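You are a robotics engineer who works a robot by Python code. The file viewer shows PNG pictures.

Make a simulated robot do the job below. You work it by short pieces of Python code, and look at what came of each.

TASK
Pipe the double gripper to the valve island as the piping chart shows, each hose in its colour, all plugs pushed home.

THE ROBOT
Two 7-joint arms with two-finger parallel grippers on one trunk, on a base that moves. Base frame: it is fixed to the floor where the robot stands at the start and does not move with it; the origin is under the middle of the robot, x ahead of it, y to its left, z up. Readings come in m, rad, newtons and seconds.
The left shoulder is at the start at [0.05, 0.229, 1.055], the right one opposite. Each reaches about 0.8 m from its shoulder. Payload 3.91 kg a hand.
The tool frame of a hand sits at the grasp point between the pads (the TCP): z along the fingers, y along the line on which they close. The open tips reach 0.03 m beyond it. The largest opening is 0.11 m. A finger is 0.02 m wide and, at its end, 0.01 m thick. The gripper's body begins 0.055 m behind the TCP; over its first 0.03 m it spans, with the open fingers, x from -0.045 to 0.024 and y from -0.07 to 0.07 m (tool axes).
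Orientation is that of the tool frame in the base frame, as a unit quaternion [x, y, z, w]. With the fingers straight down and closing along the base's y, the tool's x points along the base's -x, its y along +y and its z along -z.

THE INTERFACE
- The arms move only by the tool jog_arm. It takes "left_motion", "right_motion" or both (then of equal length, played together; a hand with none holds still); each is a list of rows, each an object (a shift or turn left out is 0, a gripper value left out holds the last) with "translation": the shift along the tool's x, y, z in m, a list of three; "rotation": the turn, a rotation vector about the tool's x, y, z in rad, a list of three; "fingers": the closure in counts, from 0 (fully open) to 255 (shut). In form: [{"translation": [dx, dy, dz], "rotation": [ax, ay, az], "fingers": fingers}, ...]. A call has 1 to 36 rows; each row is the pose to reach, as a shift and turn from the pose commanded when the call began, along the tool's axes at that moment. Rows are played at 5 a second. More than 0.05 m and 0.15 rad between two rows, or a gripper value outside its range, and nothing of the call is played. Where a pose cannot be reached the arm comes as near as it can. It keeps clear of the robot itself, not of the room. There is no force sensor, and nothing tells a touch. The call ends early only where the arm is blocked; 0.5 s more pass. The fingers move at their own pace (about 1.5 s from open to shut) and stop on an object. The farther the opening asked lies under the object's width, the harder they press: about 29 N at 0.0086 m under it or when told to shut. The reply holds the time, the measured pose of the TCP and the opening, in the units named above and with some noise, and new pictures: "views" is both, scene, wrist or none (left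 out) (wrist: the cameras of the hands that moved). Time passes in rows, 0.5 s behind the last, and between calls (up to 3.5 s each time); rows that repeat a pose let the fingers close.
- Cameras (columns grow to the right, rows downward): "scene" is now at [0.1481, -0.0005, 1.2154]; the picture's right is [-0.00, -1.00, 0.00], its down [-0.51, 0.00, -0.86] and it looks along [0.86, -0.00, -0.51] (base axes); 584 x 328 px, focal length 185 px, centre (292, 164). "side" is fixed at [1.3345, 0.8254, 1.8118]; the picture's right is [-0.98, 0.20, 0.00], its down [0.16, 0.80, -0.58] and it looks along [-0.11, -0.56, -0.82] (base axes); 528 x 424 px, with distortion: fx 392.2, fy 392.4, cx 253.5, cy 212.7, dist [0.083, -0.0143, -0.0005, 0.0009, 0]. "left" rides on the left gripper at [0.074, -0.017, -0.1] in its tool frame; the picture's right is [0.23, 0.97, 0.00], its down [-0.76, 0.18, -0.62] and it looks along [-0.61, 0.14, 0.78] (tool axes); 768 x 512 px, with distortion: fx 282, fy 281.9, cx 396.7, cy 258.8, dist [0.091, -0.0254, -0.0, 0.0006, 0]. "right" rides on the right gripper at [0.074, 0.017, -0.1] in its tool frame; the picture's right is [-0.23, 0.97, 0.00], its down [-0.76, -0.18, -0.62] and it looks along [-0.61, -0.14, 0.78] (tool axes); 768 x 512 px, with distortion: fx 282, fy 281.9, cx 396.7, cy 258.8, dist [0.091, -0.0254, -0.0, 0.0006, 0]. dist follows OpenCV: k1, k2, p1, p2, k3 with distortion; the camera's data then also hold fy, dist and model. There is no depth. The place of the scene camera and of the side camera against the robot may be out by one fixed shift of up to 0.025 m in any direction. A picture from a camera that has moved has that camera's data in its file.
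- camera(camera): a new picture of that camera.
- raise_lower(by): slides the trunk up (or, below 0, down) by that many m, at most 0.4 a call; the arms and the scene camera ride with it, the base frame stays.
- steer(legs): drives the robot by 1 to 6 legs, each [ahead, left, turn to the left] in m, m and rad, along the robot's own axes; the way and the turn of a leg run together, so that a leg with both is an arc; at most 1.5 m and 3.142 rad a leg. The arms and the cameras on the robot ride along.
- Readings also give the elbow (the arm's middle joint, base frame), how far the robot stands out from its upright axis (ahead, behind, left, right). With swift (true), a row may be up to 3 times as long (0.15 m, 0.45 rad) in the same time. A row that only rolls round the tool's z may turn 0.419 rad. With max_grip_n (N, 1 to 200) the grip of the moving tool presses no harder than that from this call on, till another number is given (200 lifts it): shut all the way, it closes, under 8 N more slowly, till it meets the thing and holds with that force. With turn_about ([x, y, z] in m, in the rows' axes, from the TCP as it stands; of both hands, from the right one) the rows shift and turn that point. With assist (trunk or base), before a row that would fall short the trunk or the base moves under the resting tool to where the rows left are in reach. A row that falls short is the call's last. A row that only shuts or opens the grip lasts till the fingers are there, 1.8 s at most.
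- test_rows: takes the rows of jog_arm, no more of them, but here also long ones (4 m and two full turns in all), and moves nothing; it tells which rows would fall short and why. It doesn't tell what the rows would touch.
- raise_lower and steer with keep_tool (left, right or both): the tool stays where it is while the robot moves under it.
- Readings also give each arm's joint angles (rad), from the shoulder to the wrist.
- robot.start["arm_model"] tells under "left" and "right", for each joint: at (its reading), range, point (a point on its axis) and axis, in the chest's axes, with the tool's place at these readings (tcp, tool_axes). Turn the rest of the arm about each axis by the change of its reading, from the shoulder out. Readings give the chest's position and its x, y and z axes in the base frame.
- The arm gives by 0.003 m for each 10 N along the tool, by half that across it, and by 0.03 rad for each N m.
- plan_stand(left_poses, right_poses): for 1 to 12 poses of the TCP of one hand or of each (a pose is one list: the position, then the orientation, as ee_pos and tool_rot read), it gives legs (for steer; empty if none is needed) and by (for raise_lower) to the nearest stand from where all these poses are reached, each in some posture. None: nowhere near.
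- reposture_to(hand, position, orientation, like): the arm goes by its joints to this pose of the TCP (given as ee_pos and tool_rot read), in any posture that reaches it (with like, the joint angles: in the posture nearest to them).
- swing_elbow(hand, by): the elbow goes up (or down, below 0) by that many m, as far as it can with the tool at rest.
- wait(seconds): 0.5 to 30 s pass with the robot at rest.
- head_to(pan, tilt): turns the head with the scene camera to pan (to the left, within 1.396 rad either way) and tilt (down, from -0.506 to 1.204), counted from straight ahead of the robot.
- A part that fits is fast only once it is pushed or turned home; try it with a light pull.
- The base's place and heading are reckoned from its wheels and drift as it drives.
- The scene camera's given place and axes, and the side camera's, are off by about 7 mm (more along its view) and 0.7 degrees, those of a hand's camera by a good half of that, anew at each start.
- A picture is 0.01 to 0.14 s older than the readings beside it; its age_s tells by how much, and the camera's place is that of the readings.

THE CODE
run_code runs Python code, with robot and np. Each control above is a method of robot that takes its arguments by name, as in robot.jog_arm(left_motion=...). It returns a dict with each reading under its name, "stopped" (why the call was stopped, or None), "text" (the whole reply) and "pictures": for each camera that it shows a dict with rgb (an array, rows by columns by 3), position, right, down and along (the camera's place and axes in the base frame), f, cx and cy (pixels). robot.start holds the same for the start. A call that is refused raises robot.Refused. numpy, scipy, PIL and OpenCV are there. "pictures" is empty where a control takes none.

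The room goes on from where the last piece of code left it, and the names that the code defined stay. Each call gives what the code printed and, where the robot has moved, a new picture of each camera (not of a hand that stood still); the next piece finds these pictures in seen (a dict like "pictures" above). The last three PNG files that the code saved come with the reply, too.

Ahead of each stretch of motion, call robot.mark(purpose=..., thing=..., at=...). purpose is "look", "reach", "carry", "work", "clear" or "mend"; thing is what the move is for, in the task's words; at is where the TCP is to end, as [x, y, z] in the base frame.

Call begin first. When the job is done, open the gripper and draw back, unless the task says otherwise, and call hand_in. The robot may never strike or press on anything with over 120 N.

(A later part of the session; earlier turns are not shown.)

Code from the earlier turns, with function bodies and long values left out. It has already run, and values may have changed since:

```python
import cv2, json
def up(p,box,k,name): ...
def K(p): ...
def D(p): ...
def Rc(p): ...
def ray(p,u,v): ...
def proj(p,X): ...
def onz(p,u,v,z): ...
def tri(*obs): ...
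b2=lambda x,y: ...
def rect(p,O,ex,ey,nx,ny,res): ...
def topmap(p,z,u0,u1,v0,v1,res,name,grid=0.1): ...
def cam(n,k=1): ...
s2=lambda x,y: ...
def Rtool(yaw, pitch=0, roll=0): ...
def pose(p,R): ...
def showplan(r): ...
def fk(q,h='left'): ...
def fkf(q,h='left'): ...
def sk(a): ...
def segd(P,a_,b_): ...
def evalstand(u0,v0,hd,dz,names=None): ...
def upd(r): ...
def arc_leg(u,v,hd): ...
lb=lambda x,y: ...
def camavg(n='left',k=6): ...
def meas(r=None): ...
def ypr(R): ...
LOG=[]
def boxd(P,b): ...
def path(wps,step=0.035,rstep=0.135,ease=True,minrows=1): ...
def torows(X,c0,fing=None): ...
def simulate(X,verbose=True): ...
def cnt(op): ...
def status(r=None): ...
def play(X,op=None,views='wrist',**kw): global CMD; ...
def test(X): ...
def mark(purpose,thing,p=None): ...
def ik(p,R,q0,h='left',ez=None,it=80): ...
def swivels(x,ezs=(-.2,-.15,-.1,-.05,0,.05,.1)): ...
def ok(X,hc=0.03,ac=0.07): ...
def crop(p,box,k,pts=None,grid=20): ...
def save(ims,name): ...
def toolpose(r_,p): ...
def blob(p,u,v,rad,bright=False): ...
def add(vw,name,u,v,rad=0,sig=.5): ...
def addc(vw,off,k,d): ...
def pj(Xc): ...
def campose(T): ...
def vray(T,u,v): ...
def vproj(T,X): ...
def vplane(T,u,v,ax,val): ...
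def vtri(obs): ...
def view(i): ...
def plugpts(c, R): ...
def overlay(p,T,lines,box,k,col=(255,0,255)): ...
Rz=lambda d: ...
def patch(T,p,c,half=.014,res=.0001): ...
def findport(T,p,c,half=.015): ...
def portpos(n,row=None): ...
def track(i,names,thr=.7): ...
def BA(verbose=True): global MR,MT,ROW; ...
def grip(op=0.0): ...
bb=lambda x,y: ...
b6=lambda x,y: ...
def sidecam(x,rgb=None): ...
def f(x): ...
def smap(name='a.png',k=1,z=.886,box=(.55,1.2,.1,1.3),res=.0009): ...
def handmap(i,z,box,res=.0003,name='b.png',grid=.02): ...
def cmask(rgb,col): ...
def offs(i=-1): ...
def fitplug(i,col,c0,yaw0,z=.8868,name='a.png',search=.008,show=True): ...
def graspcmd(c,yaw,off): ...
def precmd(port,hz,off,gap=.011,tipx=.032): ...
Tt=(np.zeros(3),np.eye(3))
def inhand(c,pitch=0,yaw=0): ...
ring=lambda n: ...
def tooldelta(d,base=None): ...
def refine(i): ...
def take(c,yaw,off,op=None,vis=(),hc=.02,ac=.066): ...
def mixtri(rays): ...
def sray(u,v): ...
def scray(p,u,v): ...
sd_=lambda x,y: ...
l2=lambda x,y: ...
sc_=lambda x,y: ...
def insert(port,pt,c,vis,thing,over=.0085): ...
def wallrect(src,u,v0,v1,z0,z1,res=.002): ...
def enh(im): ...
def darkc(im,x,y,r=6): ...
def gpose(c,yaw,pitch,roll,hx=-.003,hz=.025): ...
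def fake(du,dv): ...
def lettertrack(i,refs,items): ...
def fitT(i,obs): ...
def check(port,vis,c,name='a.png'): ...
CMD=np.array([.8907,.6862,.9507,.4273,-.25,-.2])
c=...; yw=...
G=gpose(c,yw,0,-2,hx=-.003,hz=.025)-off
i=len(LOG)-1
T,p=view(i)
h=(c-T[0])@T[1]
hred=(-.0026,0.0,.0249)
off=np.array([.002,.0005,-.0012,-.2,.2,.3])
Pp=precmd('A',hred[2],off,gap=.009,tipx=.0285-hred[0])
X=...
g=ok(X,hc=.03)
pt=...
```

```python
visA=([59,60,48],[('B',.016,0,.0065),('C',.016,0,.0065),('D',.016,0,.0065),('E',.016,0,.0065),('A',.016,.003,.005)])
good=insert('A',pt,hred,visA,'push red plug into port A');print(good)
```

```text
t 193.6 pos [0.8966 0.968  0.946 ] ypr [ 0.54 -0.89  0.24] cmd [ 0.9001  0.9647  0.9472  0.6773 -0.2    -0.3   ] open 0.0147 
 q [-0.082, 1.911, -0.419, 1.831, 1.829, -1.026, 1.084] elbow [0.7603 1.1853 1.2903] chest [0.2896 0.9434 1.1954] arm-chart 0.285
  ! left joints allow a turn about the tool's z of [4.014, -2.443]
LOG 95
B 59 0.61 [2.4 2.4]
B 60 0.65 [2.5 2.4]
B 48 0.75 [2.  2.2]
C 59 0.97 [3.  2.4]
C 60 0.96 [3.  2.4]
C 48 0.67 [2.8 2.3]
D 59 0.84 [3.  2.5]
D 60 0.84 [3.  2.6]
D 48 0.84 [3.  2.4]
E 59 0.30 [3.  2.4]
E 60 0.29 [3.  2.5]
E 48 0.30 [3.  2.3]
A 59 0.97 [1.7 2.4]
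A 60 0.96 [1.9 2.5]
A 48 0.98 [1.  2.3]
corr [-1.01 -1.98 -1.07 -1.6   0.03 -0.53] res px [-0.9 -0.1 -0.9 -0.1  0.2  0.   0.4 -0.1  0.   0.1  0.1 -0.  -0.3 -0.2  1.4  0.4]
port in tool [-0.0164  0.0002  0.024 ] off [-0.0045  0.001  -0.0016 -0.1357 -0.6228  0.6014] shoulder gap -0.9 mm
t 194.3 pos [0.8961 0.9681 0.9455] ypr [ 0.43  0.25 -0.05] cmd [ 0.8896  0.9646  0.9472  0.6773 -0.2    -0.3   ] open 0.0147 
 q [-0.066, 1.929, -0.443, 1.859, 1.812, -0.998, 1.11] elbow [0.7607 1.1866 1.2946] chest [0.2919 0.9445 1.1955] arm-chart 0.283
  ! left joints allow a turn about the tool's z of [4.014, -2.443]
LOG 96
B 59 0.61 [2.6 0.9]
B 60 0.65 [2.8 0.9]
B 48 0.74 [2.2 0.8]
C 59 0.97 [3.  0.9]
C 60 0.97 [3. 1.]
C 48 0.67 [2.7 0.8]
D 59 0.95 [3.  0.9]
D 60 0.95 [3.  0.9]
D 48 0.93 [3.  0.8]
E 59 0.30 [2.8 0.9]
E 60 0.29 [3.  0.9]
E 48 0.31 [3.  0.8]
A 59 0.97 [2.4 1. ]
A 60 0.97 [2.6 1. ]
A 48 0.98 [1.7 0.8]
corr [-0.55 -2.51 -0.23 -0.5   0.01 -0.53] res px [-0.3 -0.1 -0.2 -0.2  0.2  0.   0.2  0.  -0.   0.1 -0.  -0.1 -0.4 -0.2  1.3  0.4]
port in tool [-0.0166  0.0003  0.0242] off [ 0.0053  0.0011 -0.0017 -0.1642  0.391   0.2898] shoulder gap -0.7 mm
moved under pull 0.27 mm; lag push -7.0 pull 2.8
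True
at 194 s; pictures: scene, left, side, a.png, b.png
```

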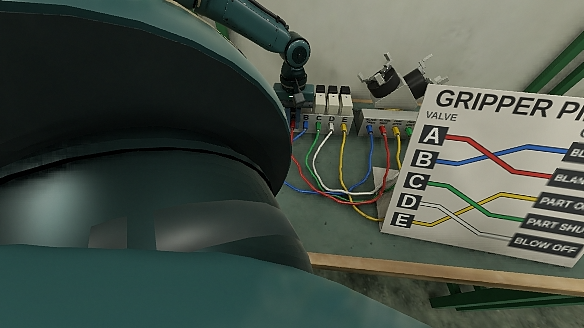

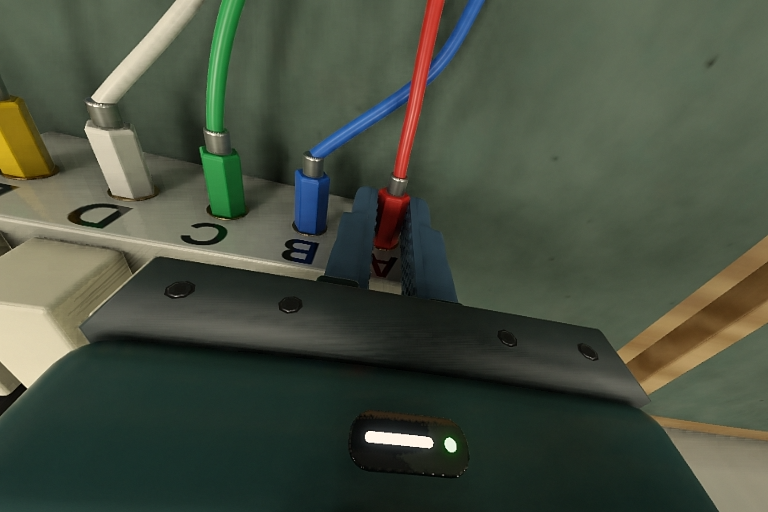

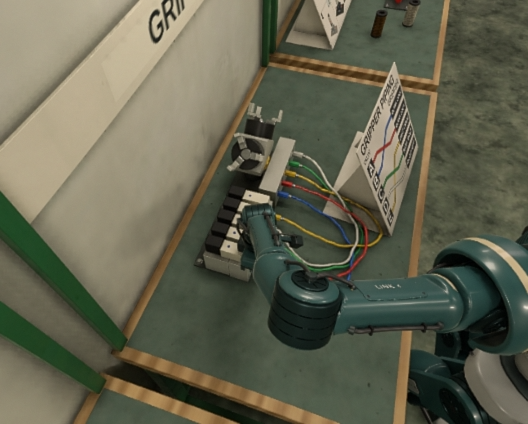

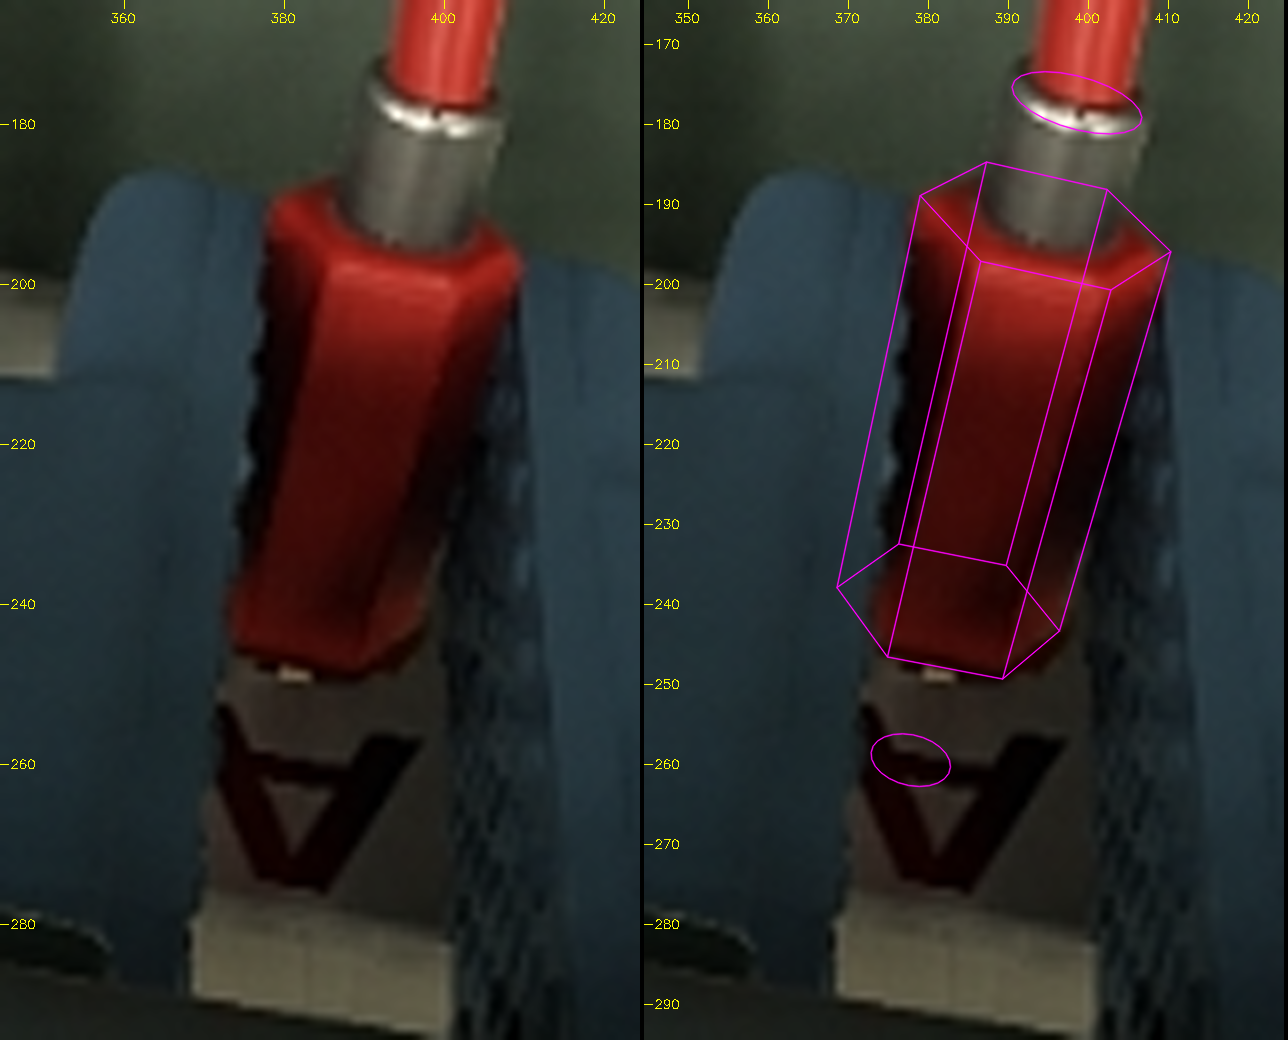

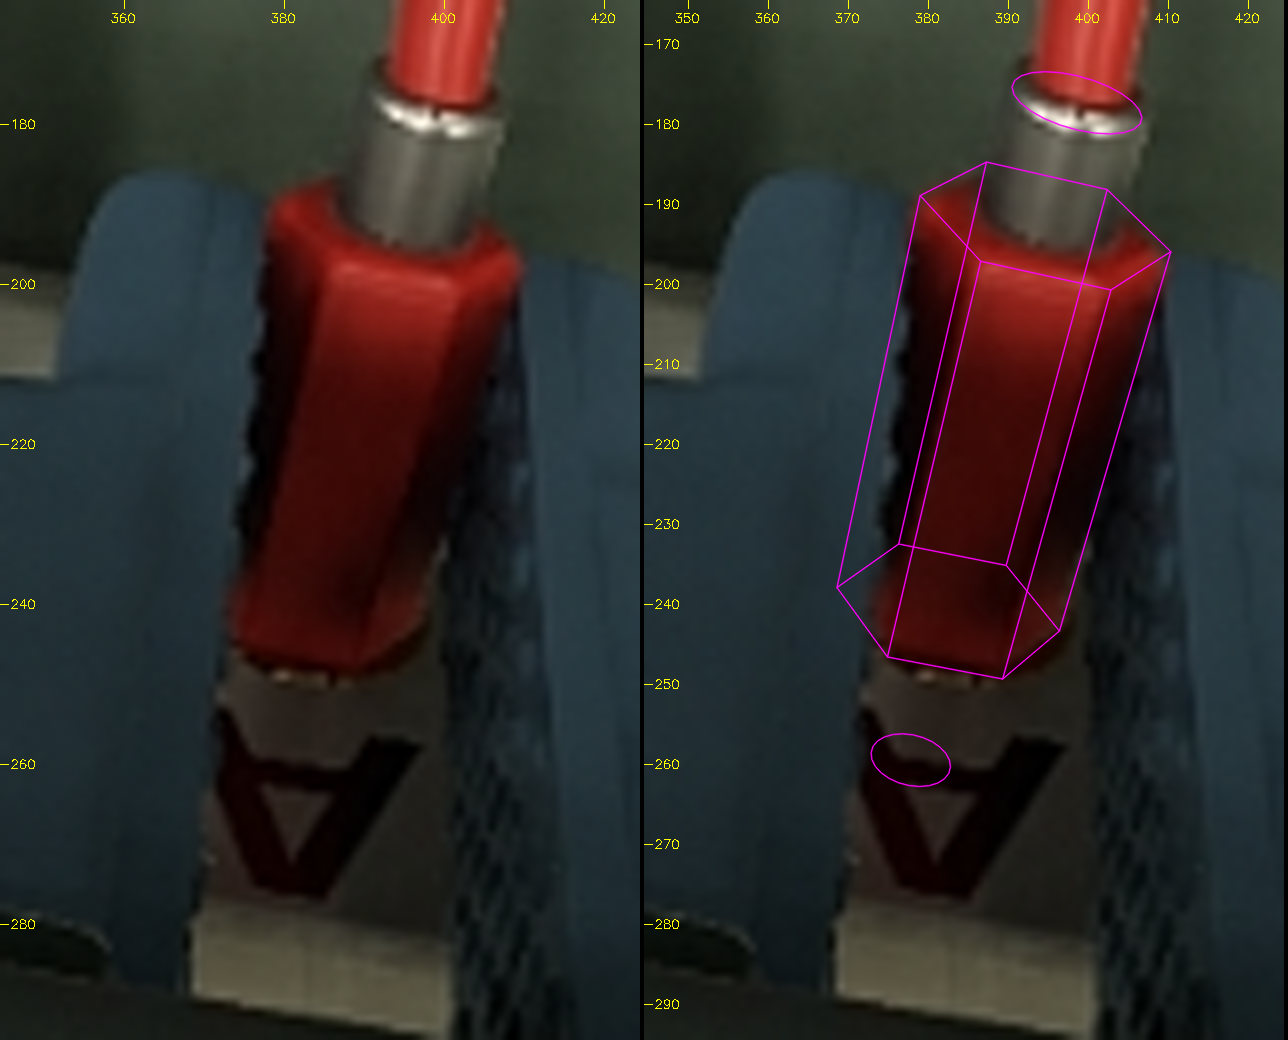

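```python
mark('clear','let go of the red plug',CMD);play([CMD],op=.027,views='none')
X=path([CMD+[-.008,0,.028,0,0,0],[.855,.985,1.04,-3,3,0],[.82,1.03,1.13,-12,8,0]],step=.033)
g=ok(X,hc=.03)
if g:
    mark('clear','draw back from the valve island',X[-1]);play(X,op=np.interp(np.arange(len(X)),[0,1,len(X)-2],[.027,.027,.11]))
    ps=cam('scene',4);save(crop(ps,(270,70,450,230),6),'a.png')
    pd=cam('side',4);save(crop(pd,(190,120,400,310),5),'b.png')
```

```text
t 194.8 pos [0.892  0.9677 0.947 ] ypr [ 0.43  0.25 -0.05] cmd [ 0.8896  0.9646  0.9472  0.6773 -0.2    -0.3   ] open 0.027 
 q [-0.065, 1.93, -0.445, 1.866, 1.81, -0.995, 1.115] elbow [0.7602 1.1863 1.295 ] chest [0.2916 0.9442 1.1955] arm-chart 0.282
  ! left joints allow a turn about the tool's z of [4.014, -2.443]
LOG 97
rows 8 ikerr 0.0000 arm-chart 0.272@1 hand-chart 0.204@1 fing-chart 0.284@3 island 0.026@0 block 0.170@0 dg 0.128@0 wall 0.225@0 post 0.281@0 sign 0.247@4 elbow z 1.39 q [ 0.62  2.46 -0.71  2.2   2.12 -1.17  0.73]
every row is in reach
t 196.9 pos [0.822  1.0317 1.1283] ypr [-11.84   7.95   0.06] cmd [  0.82   1.03   1.13 -12.     8.     0.  ] open 0.1099 
 q [0.761, 2.344, -0.735, 2.197, 2.005, -1.309, 0.808] elbow [0.6188 1.2781 1.356 ] chest [0.2915 0.9444 1.196 ] arm-chart 0.356
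  ! left joints allow a turn about the tool's z of [3.84, -2.269]
LOG 98
at 197 s; pictures: scene, left, side, a.png, b.png
```

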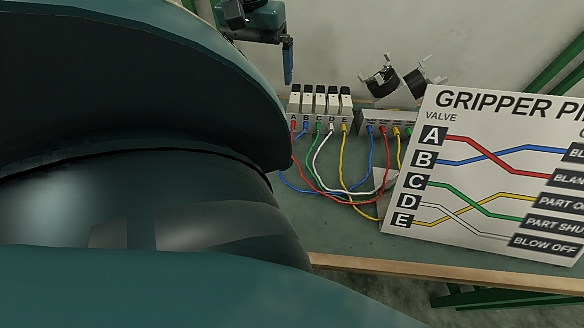

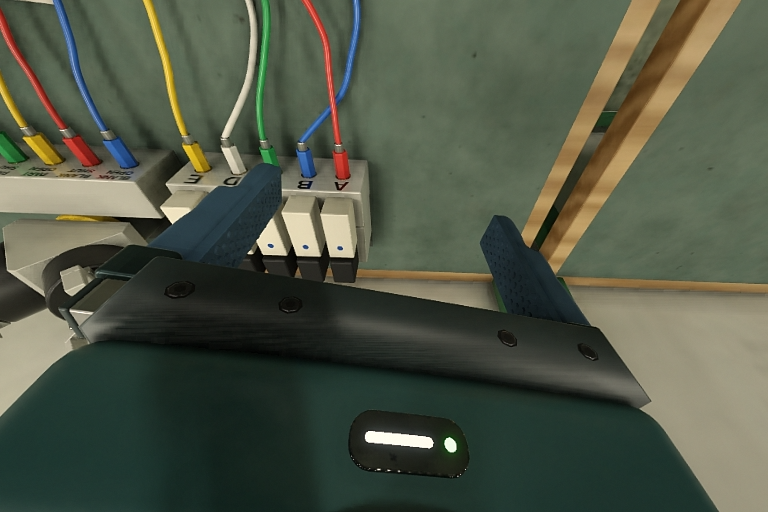

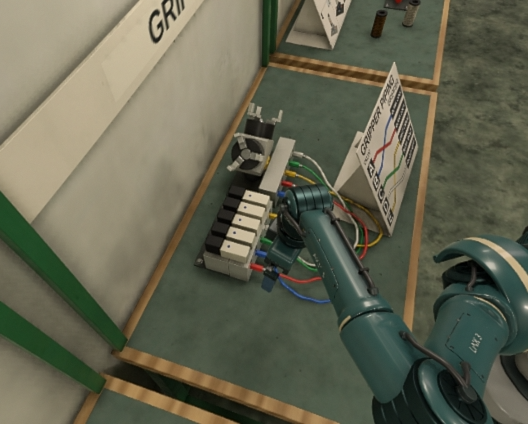

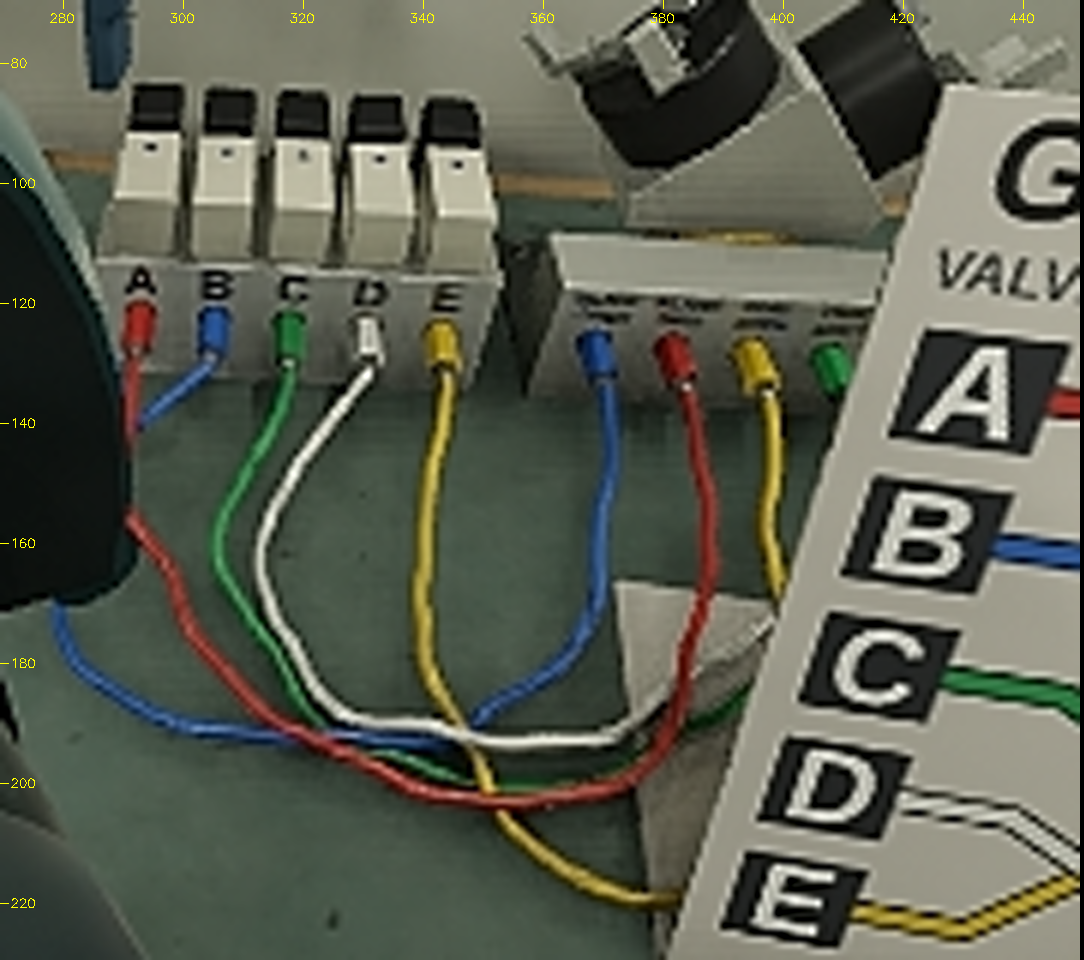

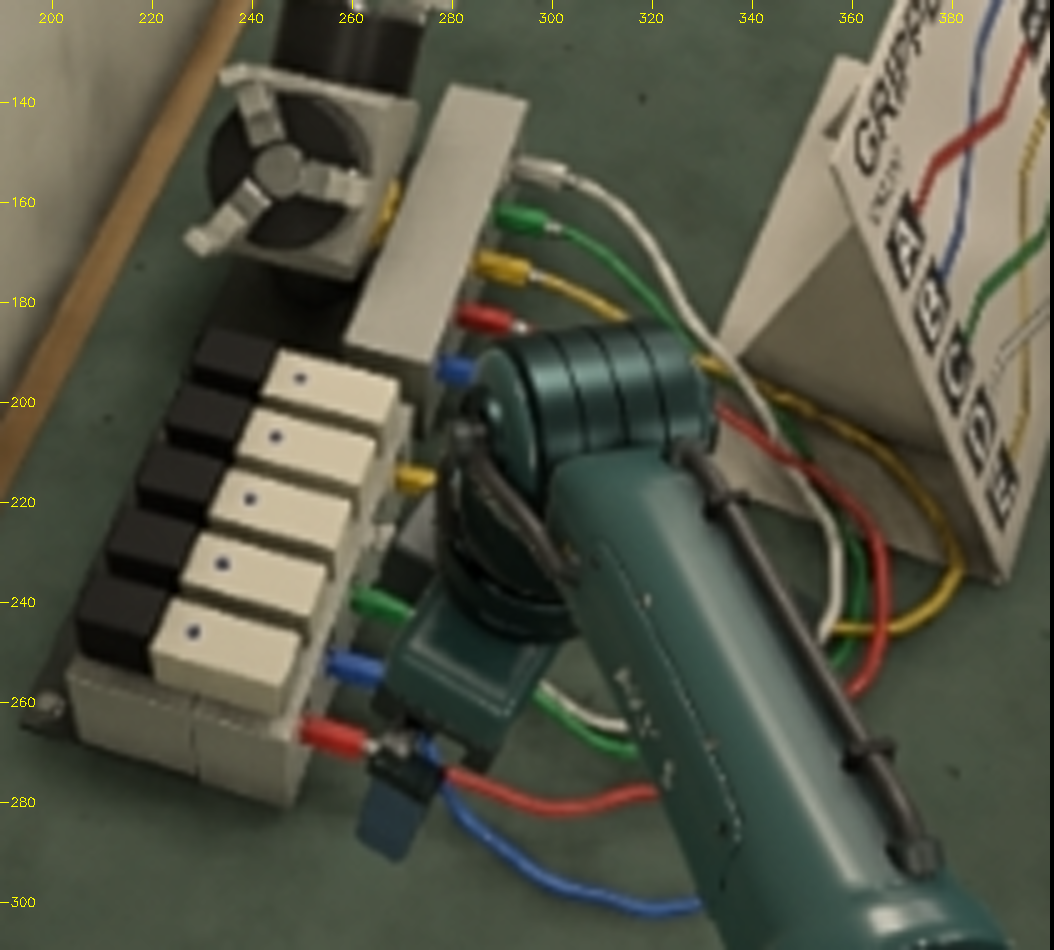

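```python
i=len(LOG)-1;T,p=view(i);p=cam('left',4);L=[]
for n in ['g1','g2','g3','g4','E','D','C','B','A']: L+=plugpts(portpos(n)-[.0149,0,0],Rz(0.48))[:2]
save(np.vstack([crop(p,(0,110,370,200),4),overlay(p,T,L,(0,110,370,200),4)]),'a.png')
s0=robot.start['pictures'].get('side') if 'pictures' in robot.start else None
print(robot.start.keys())
if s0 is not None:
    save([crop(s0,(180,40,440,260),3),crop(pd,(180,40,440,260),3)],'b.png')
    a=s0['rgb'][70:230,365:415].astype(np.float32).mean(2);b=pd['rgb'][70:230,365:415].astype(np.float32).mean(2);print('chart shift px',cv2.phaseCorrelate(a,b))
save(crop(ps,(380,75,584,275),5),'c.png')
```

```text
dict_keys(['stopped', 'text', 't', 'left_ee_pos', 'left_tool_rot', 'left_opening', 'left_joint angles', 'left_elbow', 'right_ee_pos', 'right_tool_rot', 'right_opening', 'right_joint angles', 'right_elbow', 'trunk travel left (down, up)', 'robot x, y, heading', 'stands out', 'chest position', 'chest axes', 'head pan, tilt', 'pictures', 'arm_model'])
chart shift px ((0.02692318413041761, -0.08311689264077415), 0.9480963133573532)
at 197 s; pictures: a.png, b.png, c.png
```

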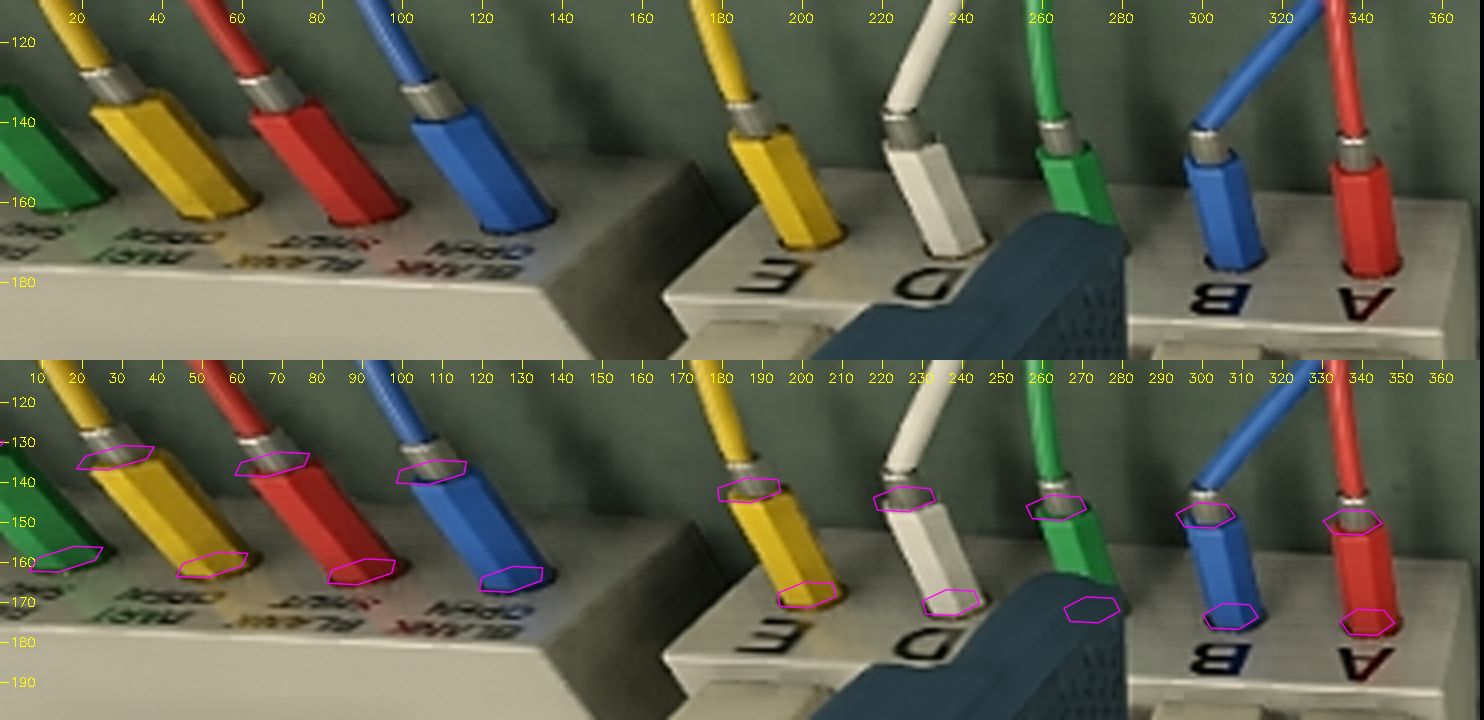

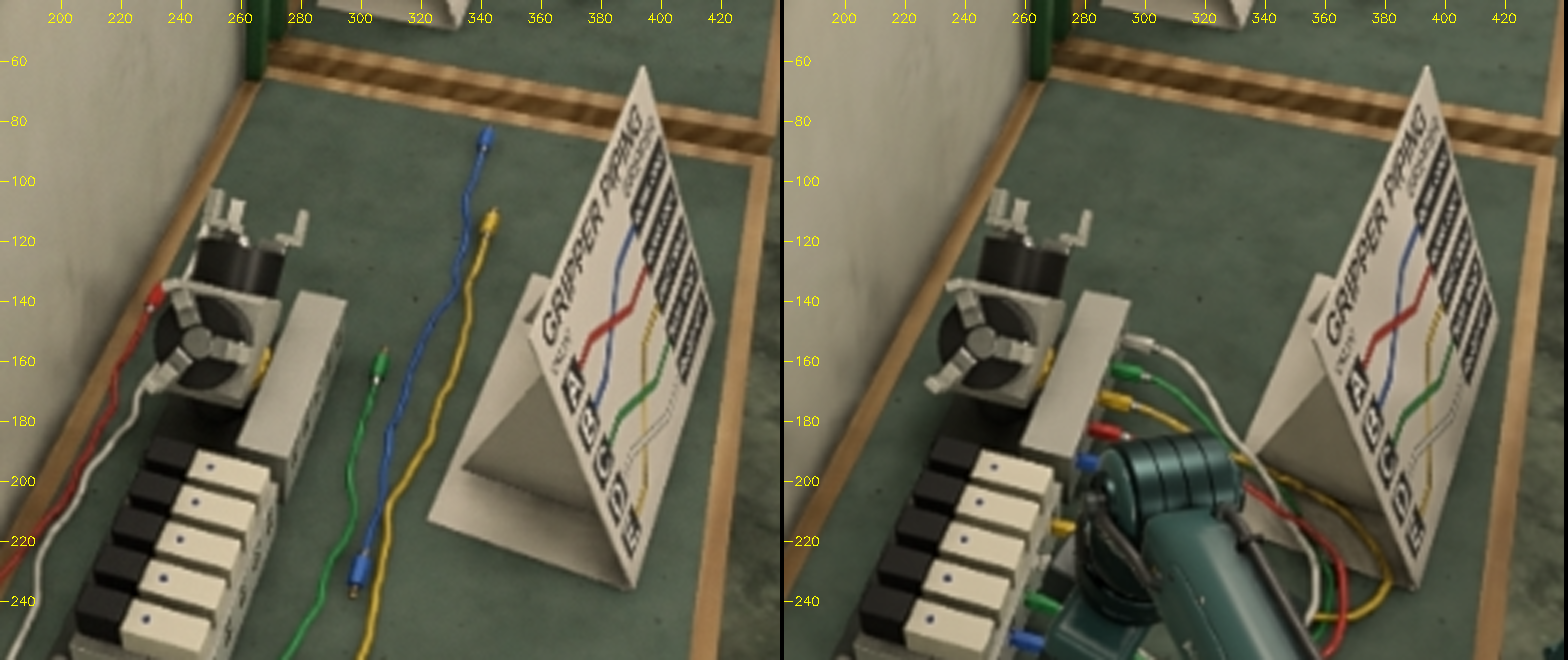

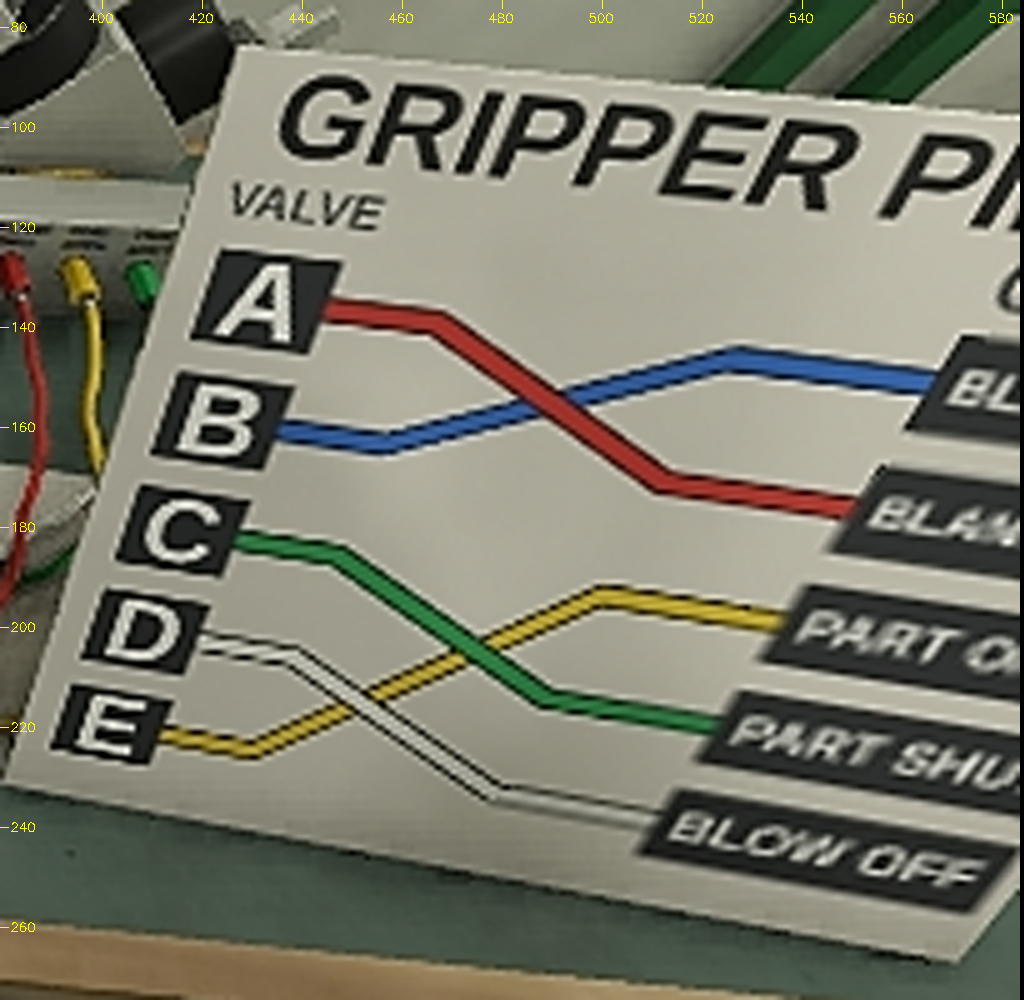

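Request:
hand_in()

```text
Handed in.
```

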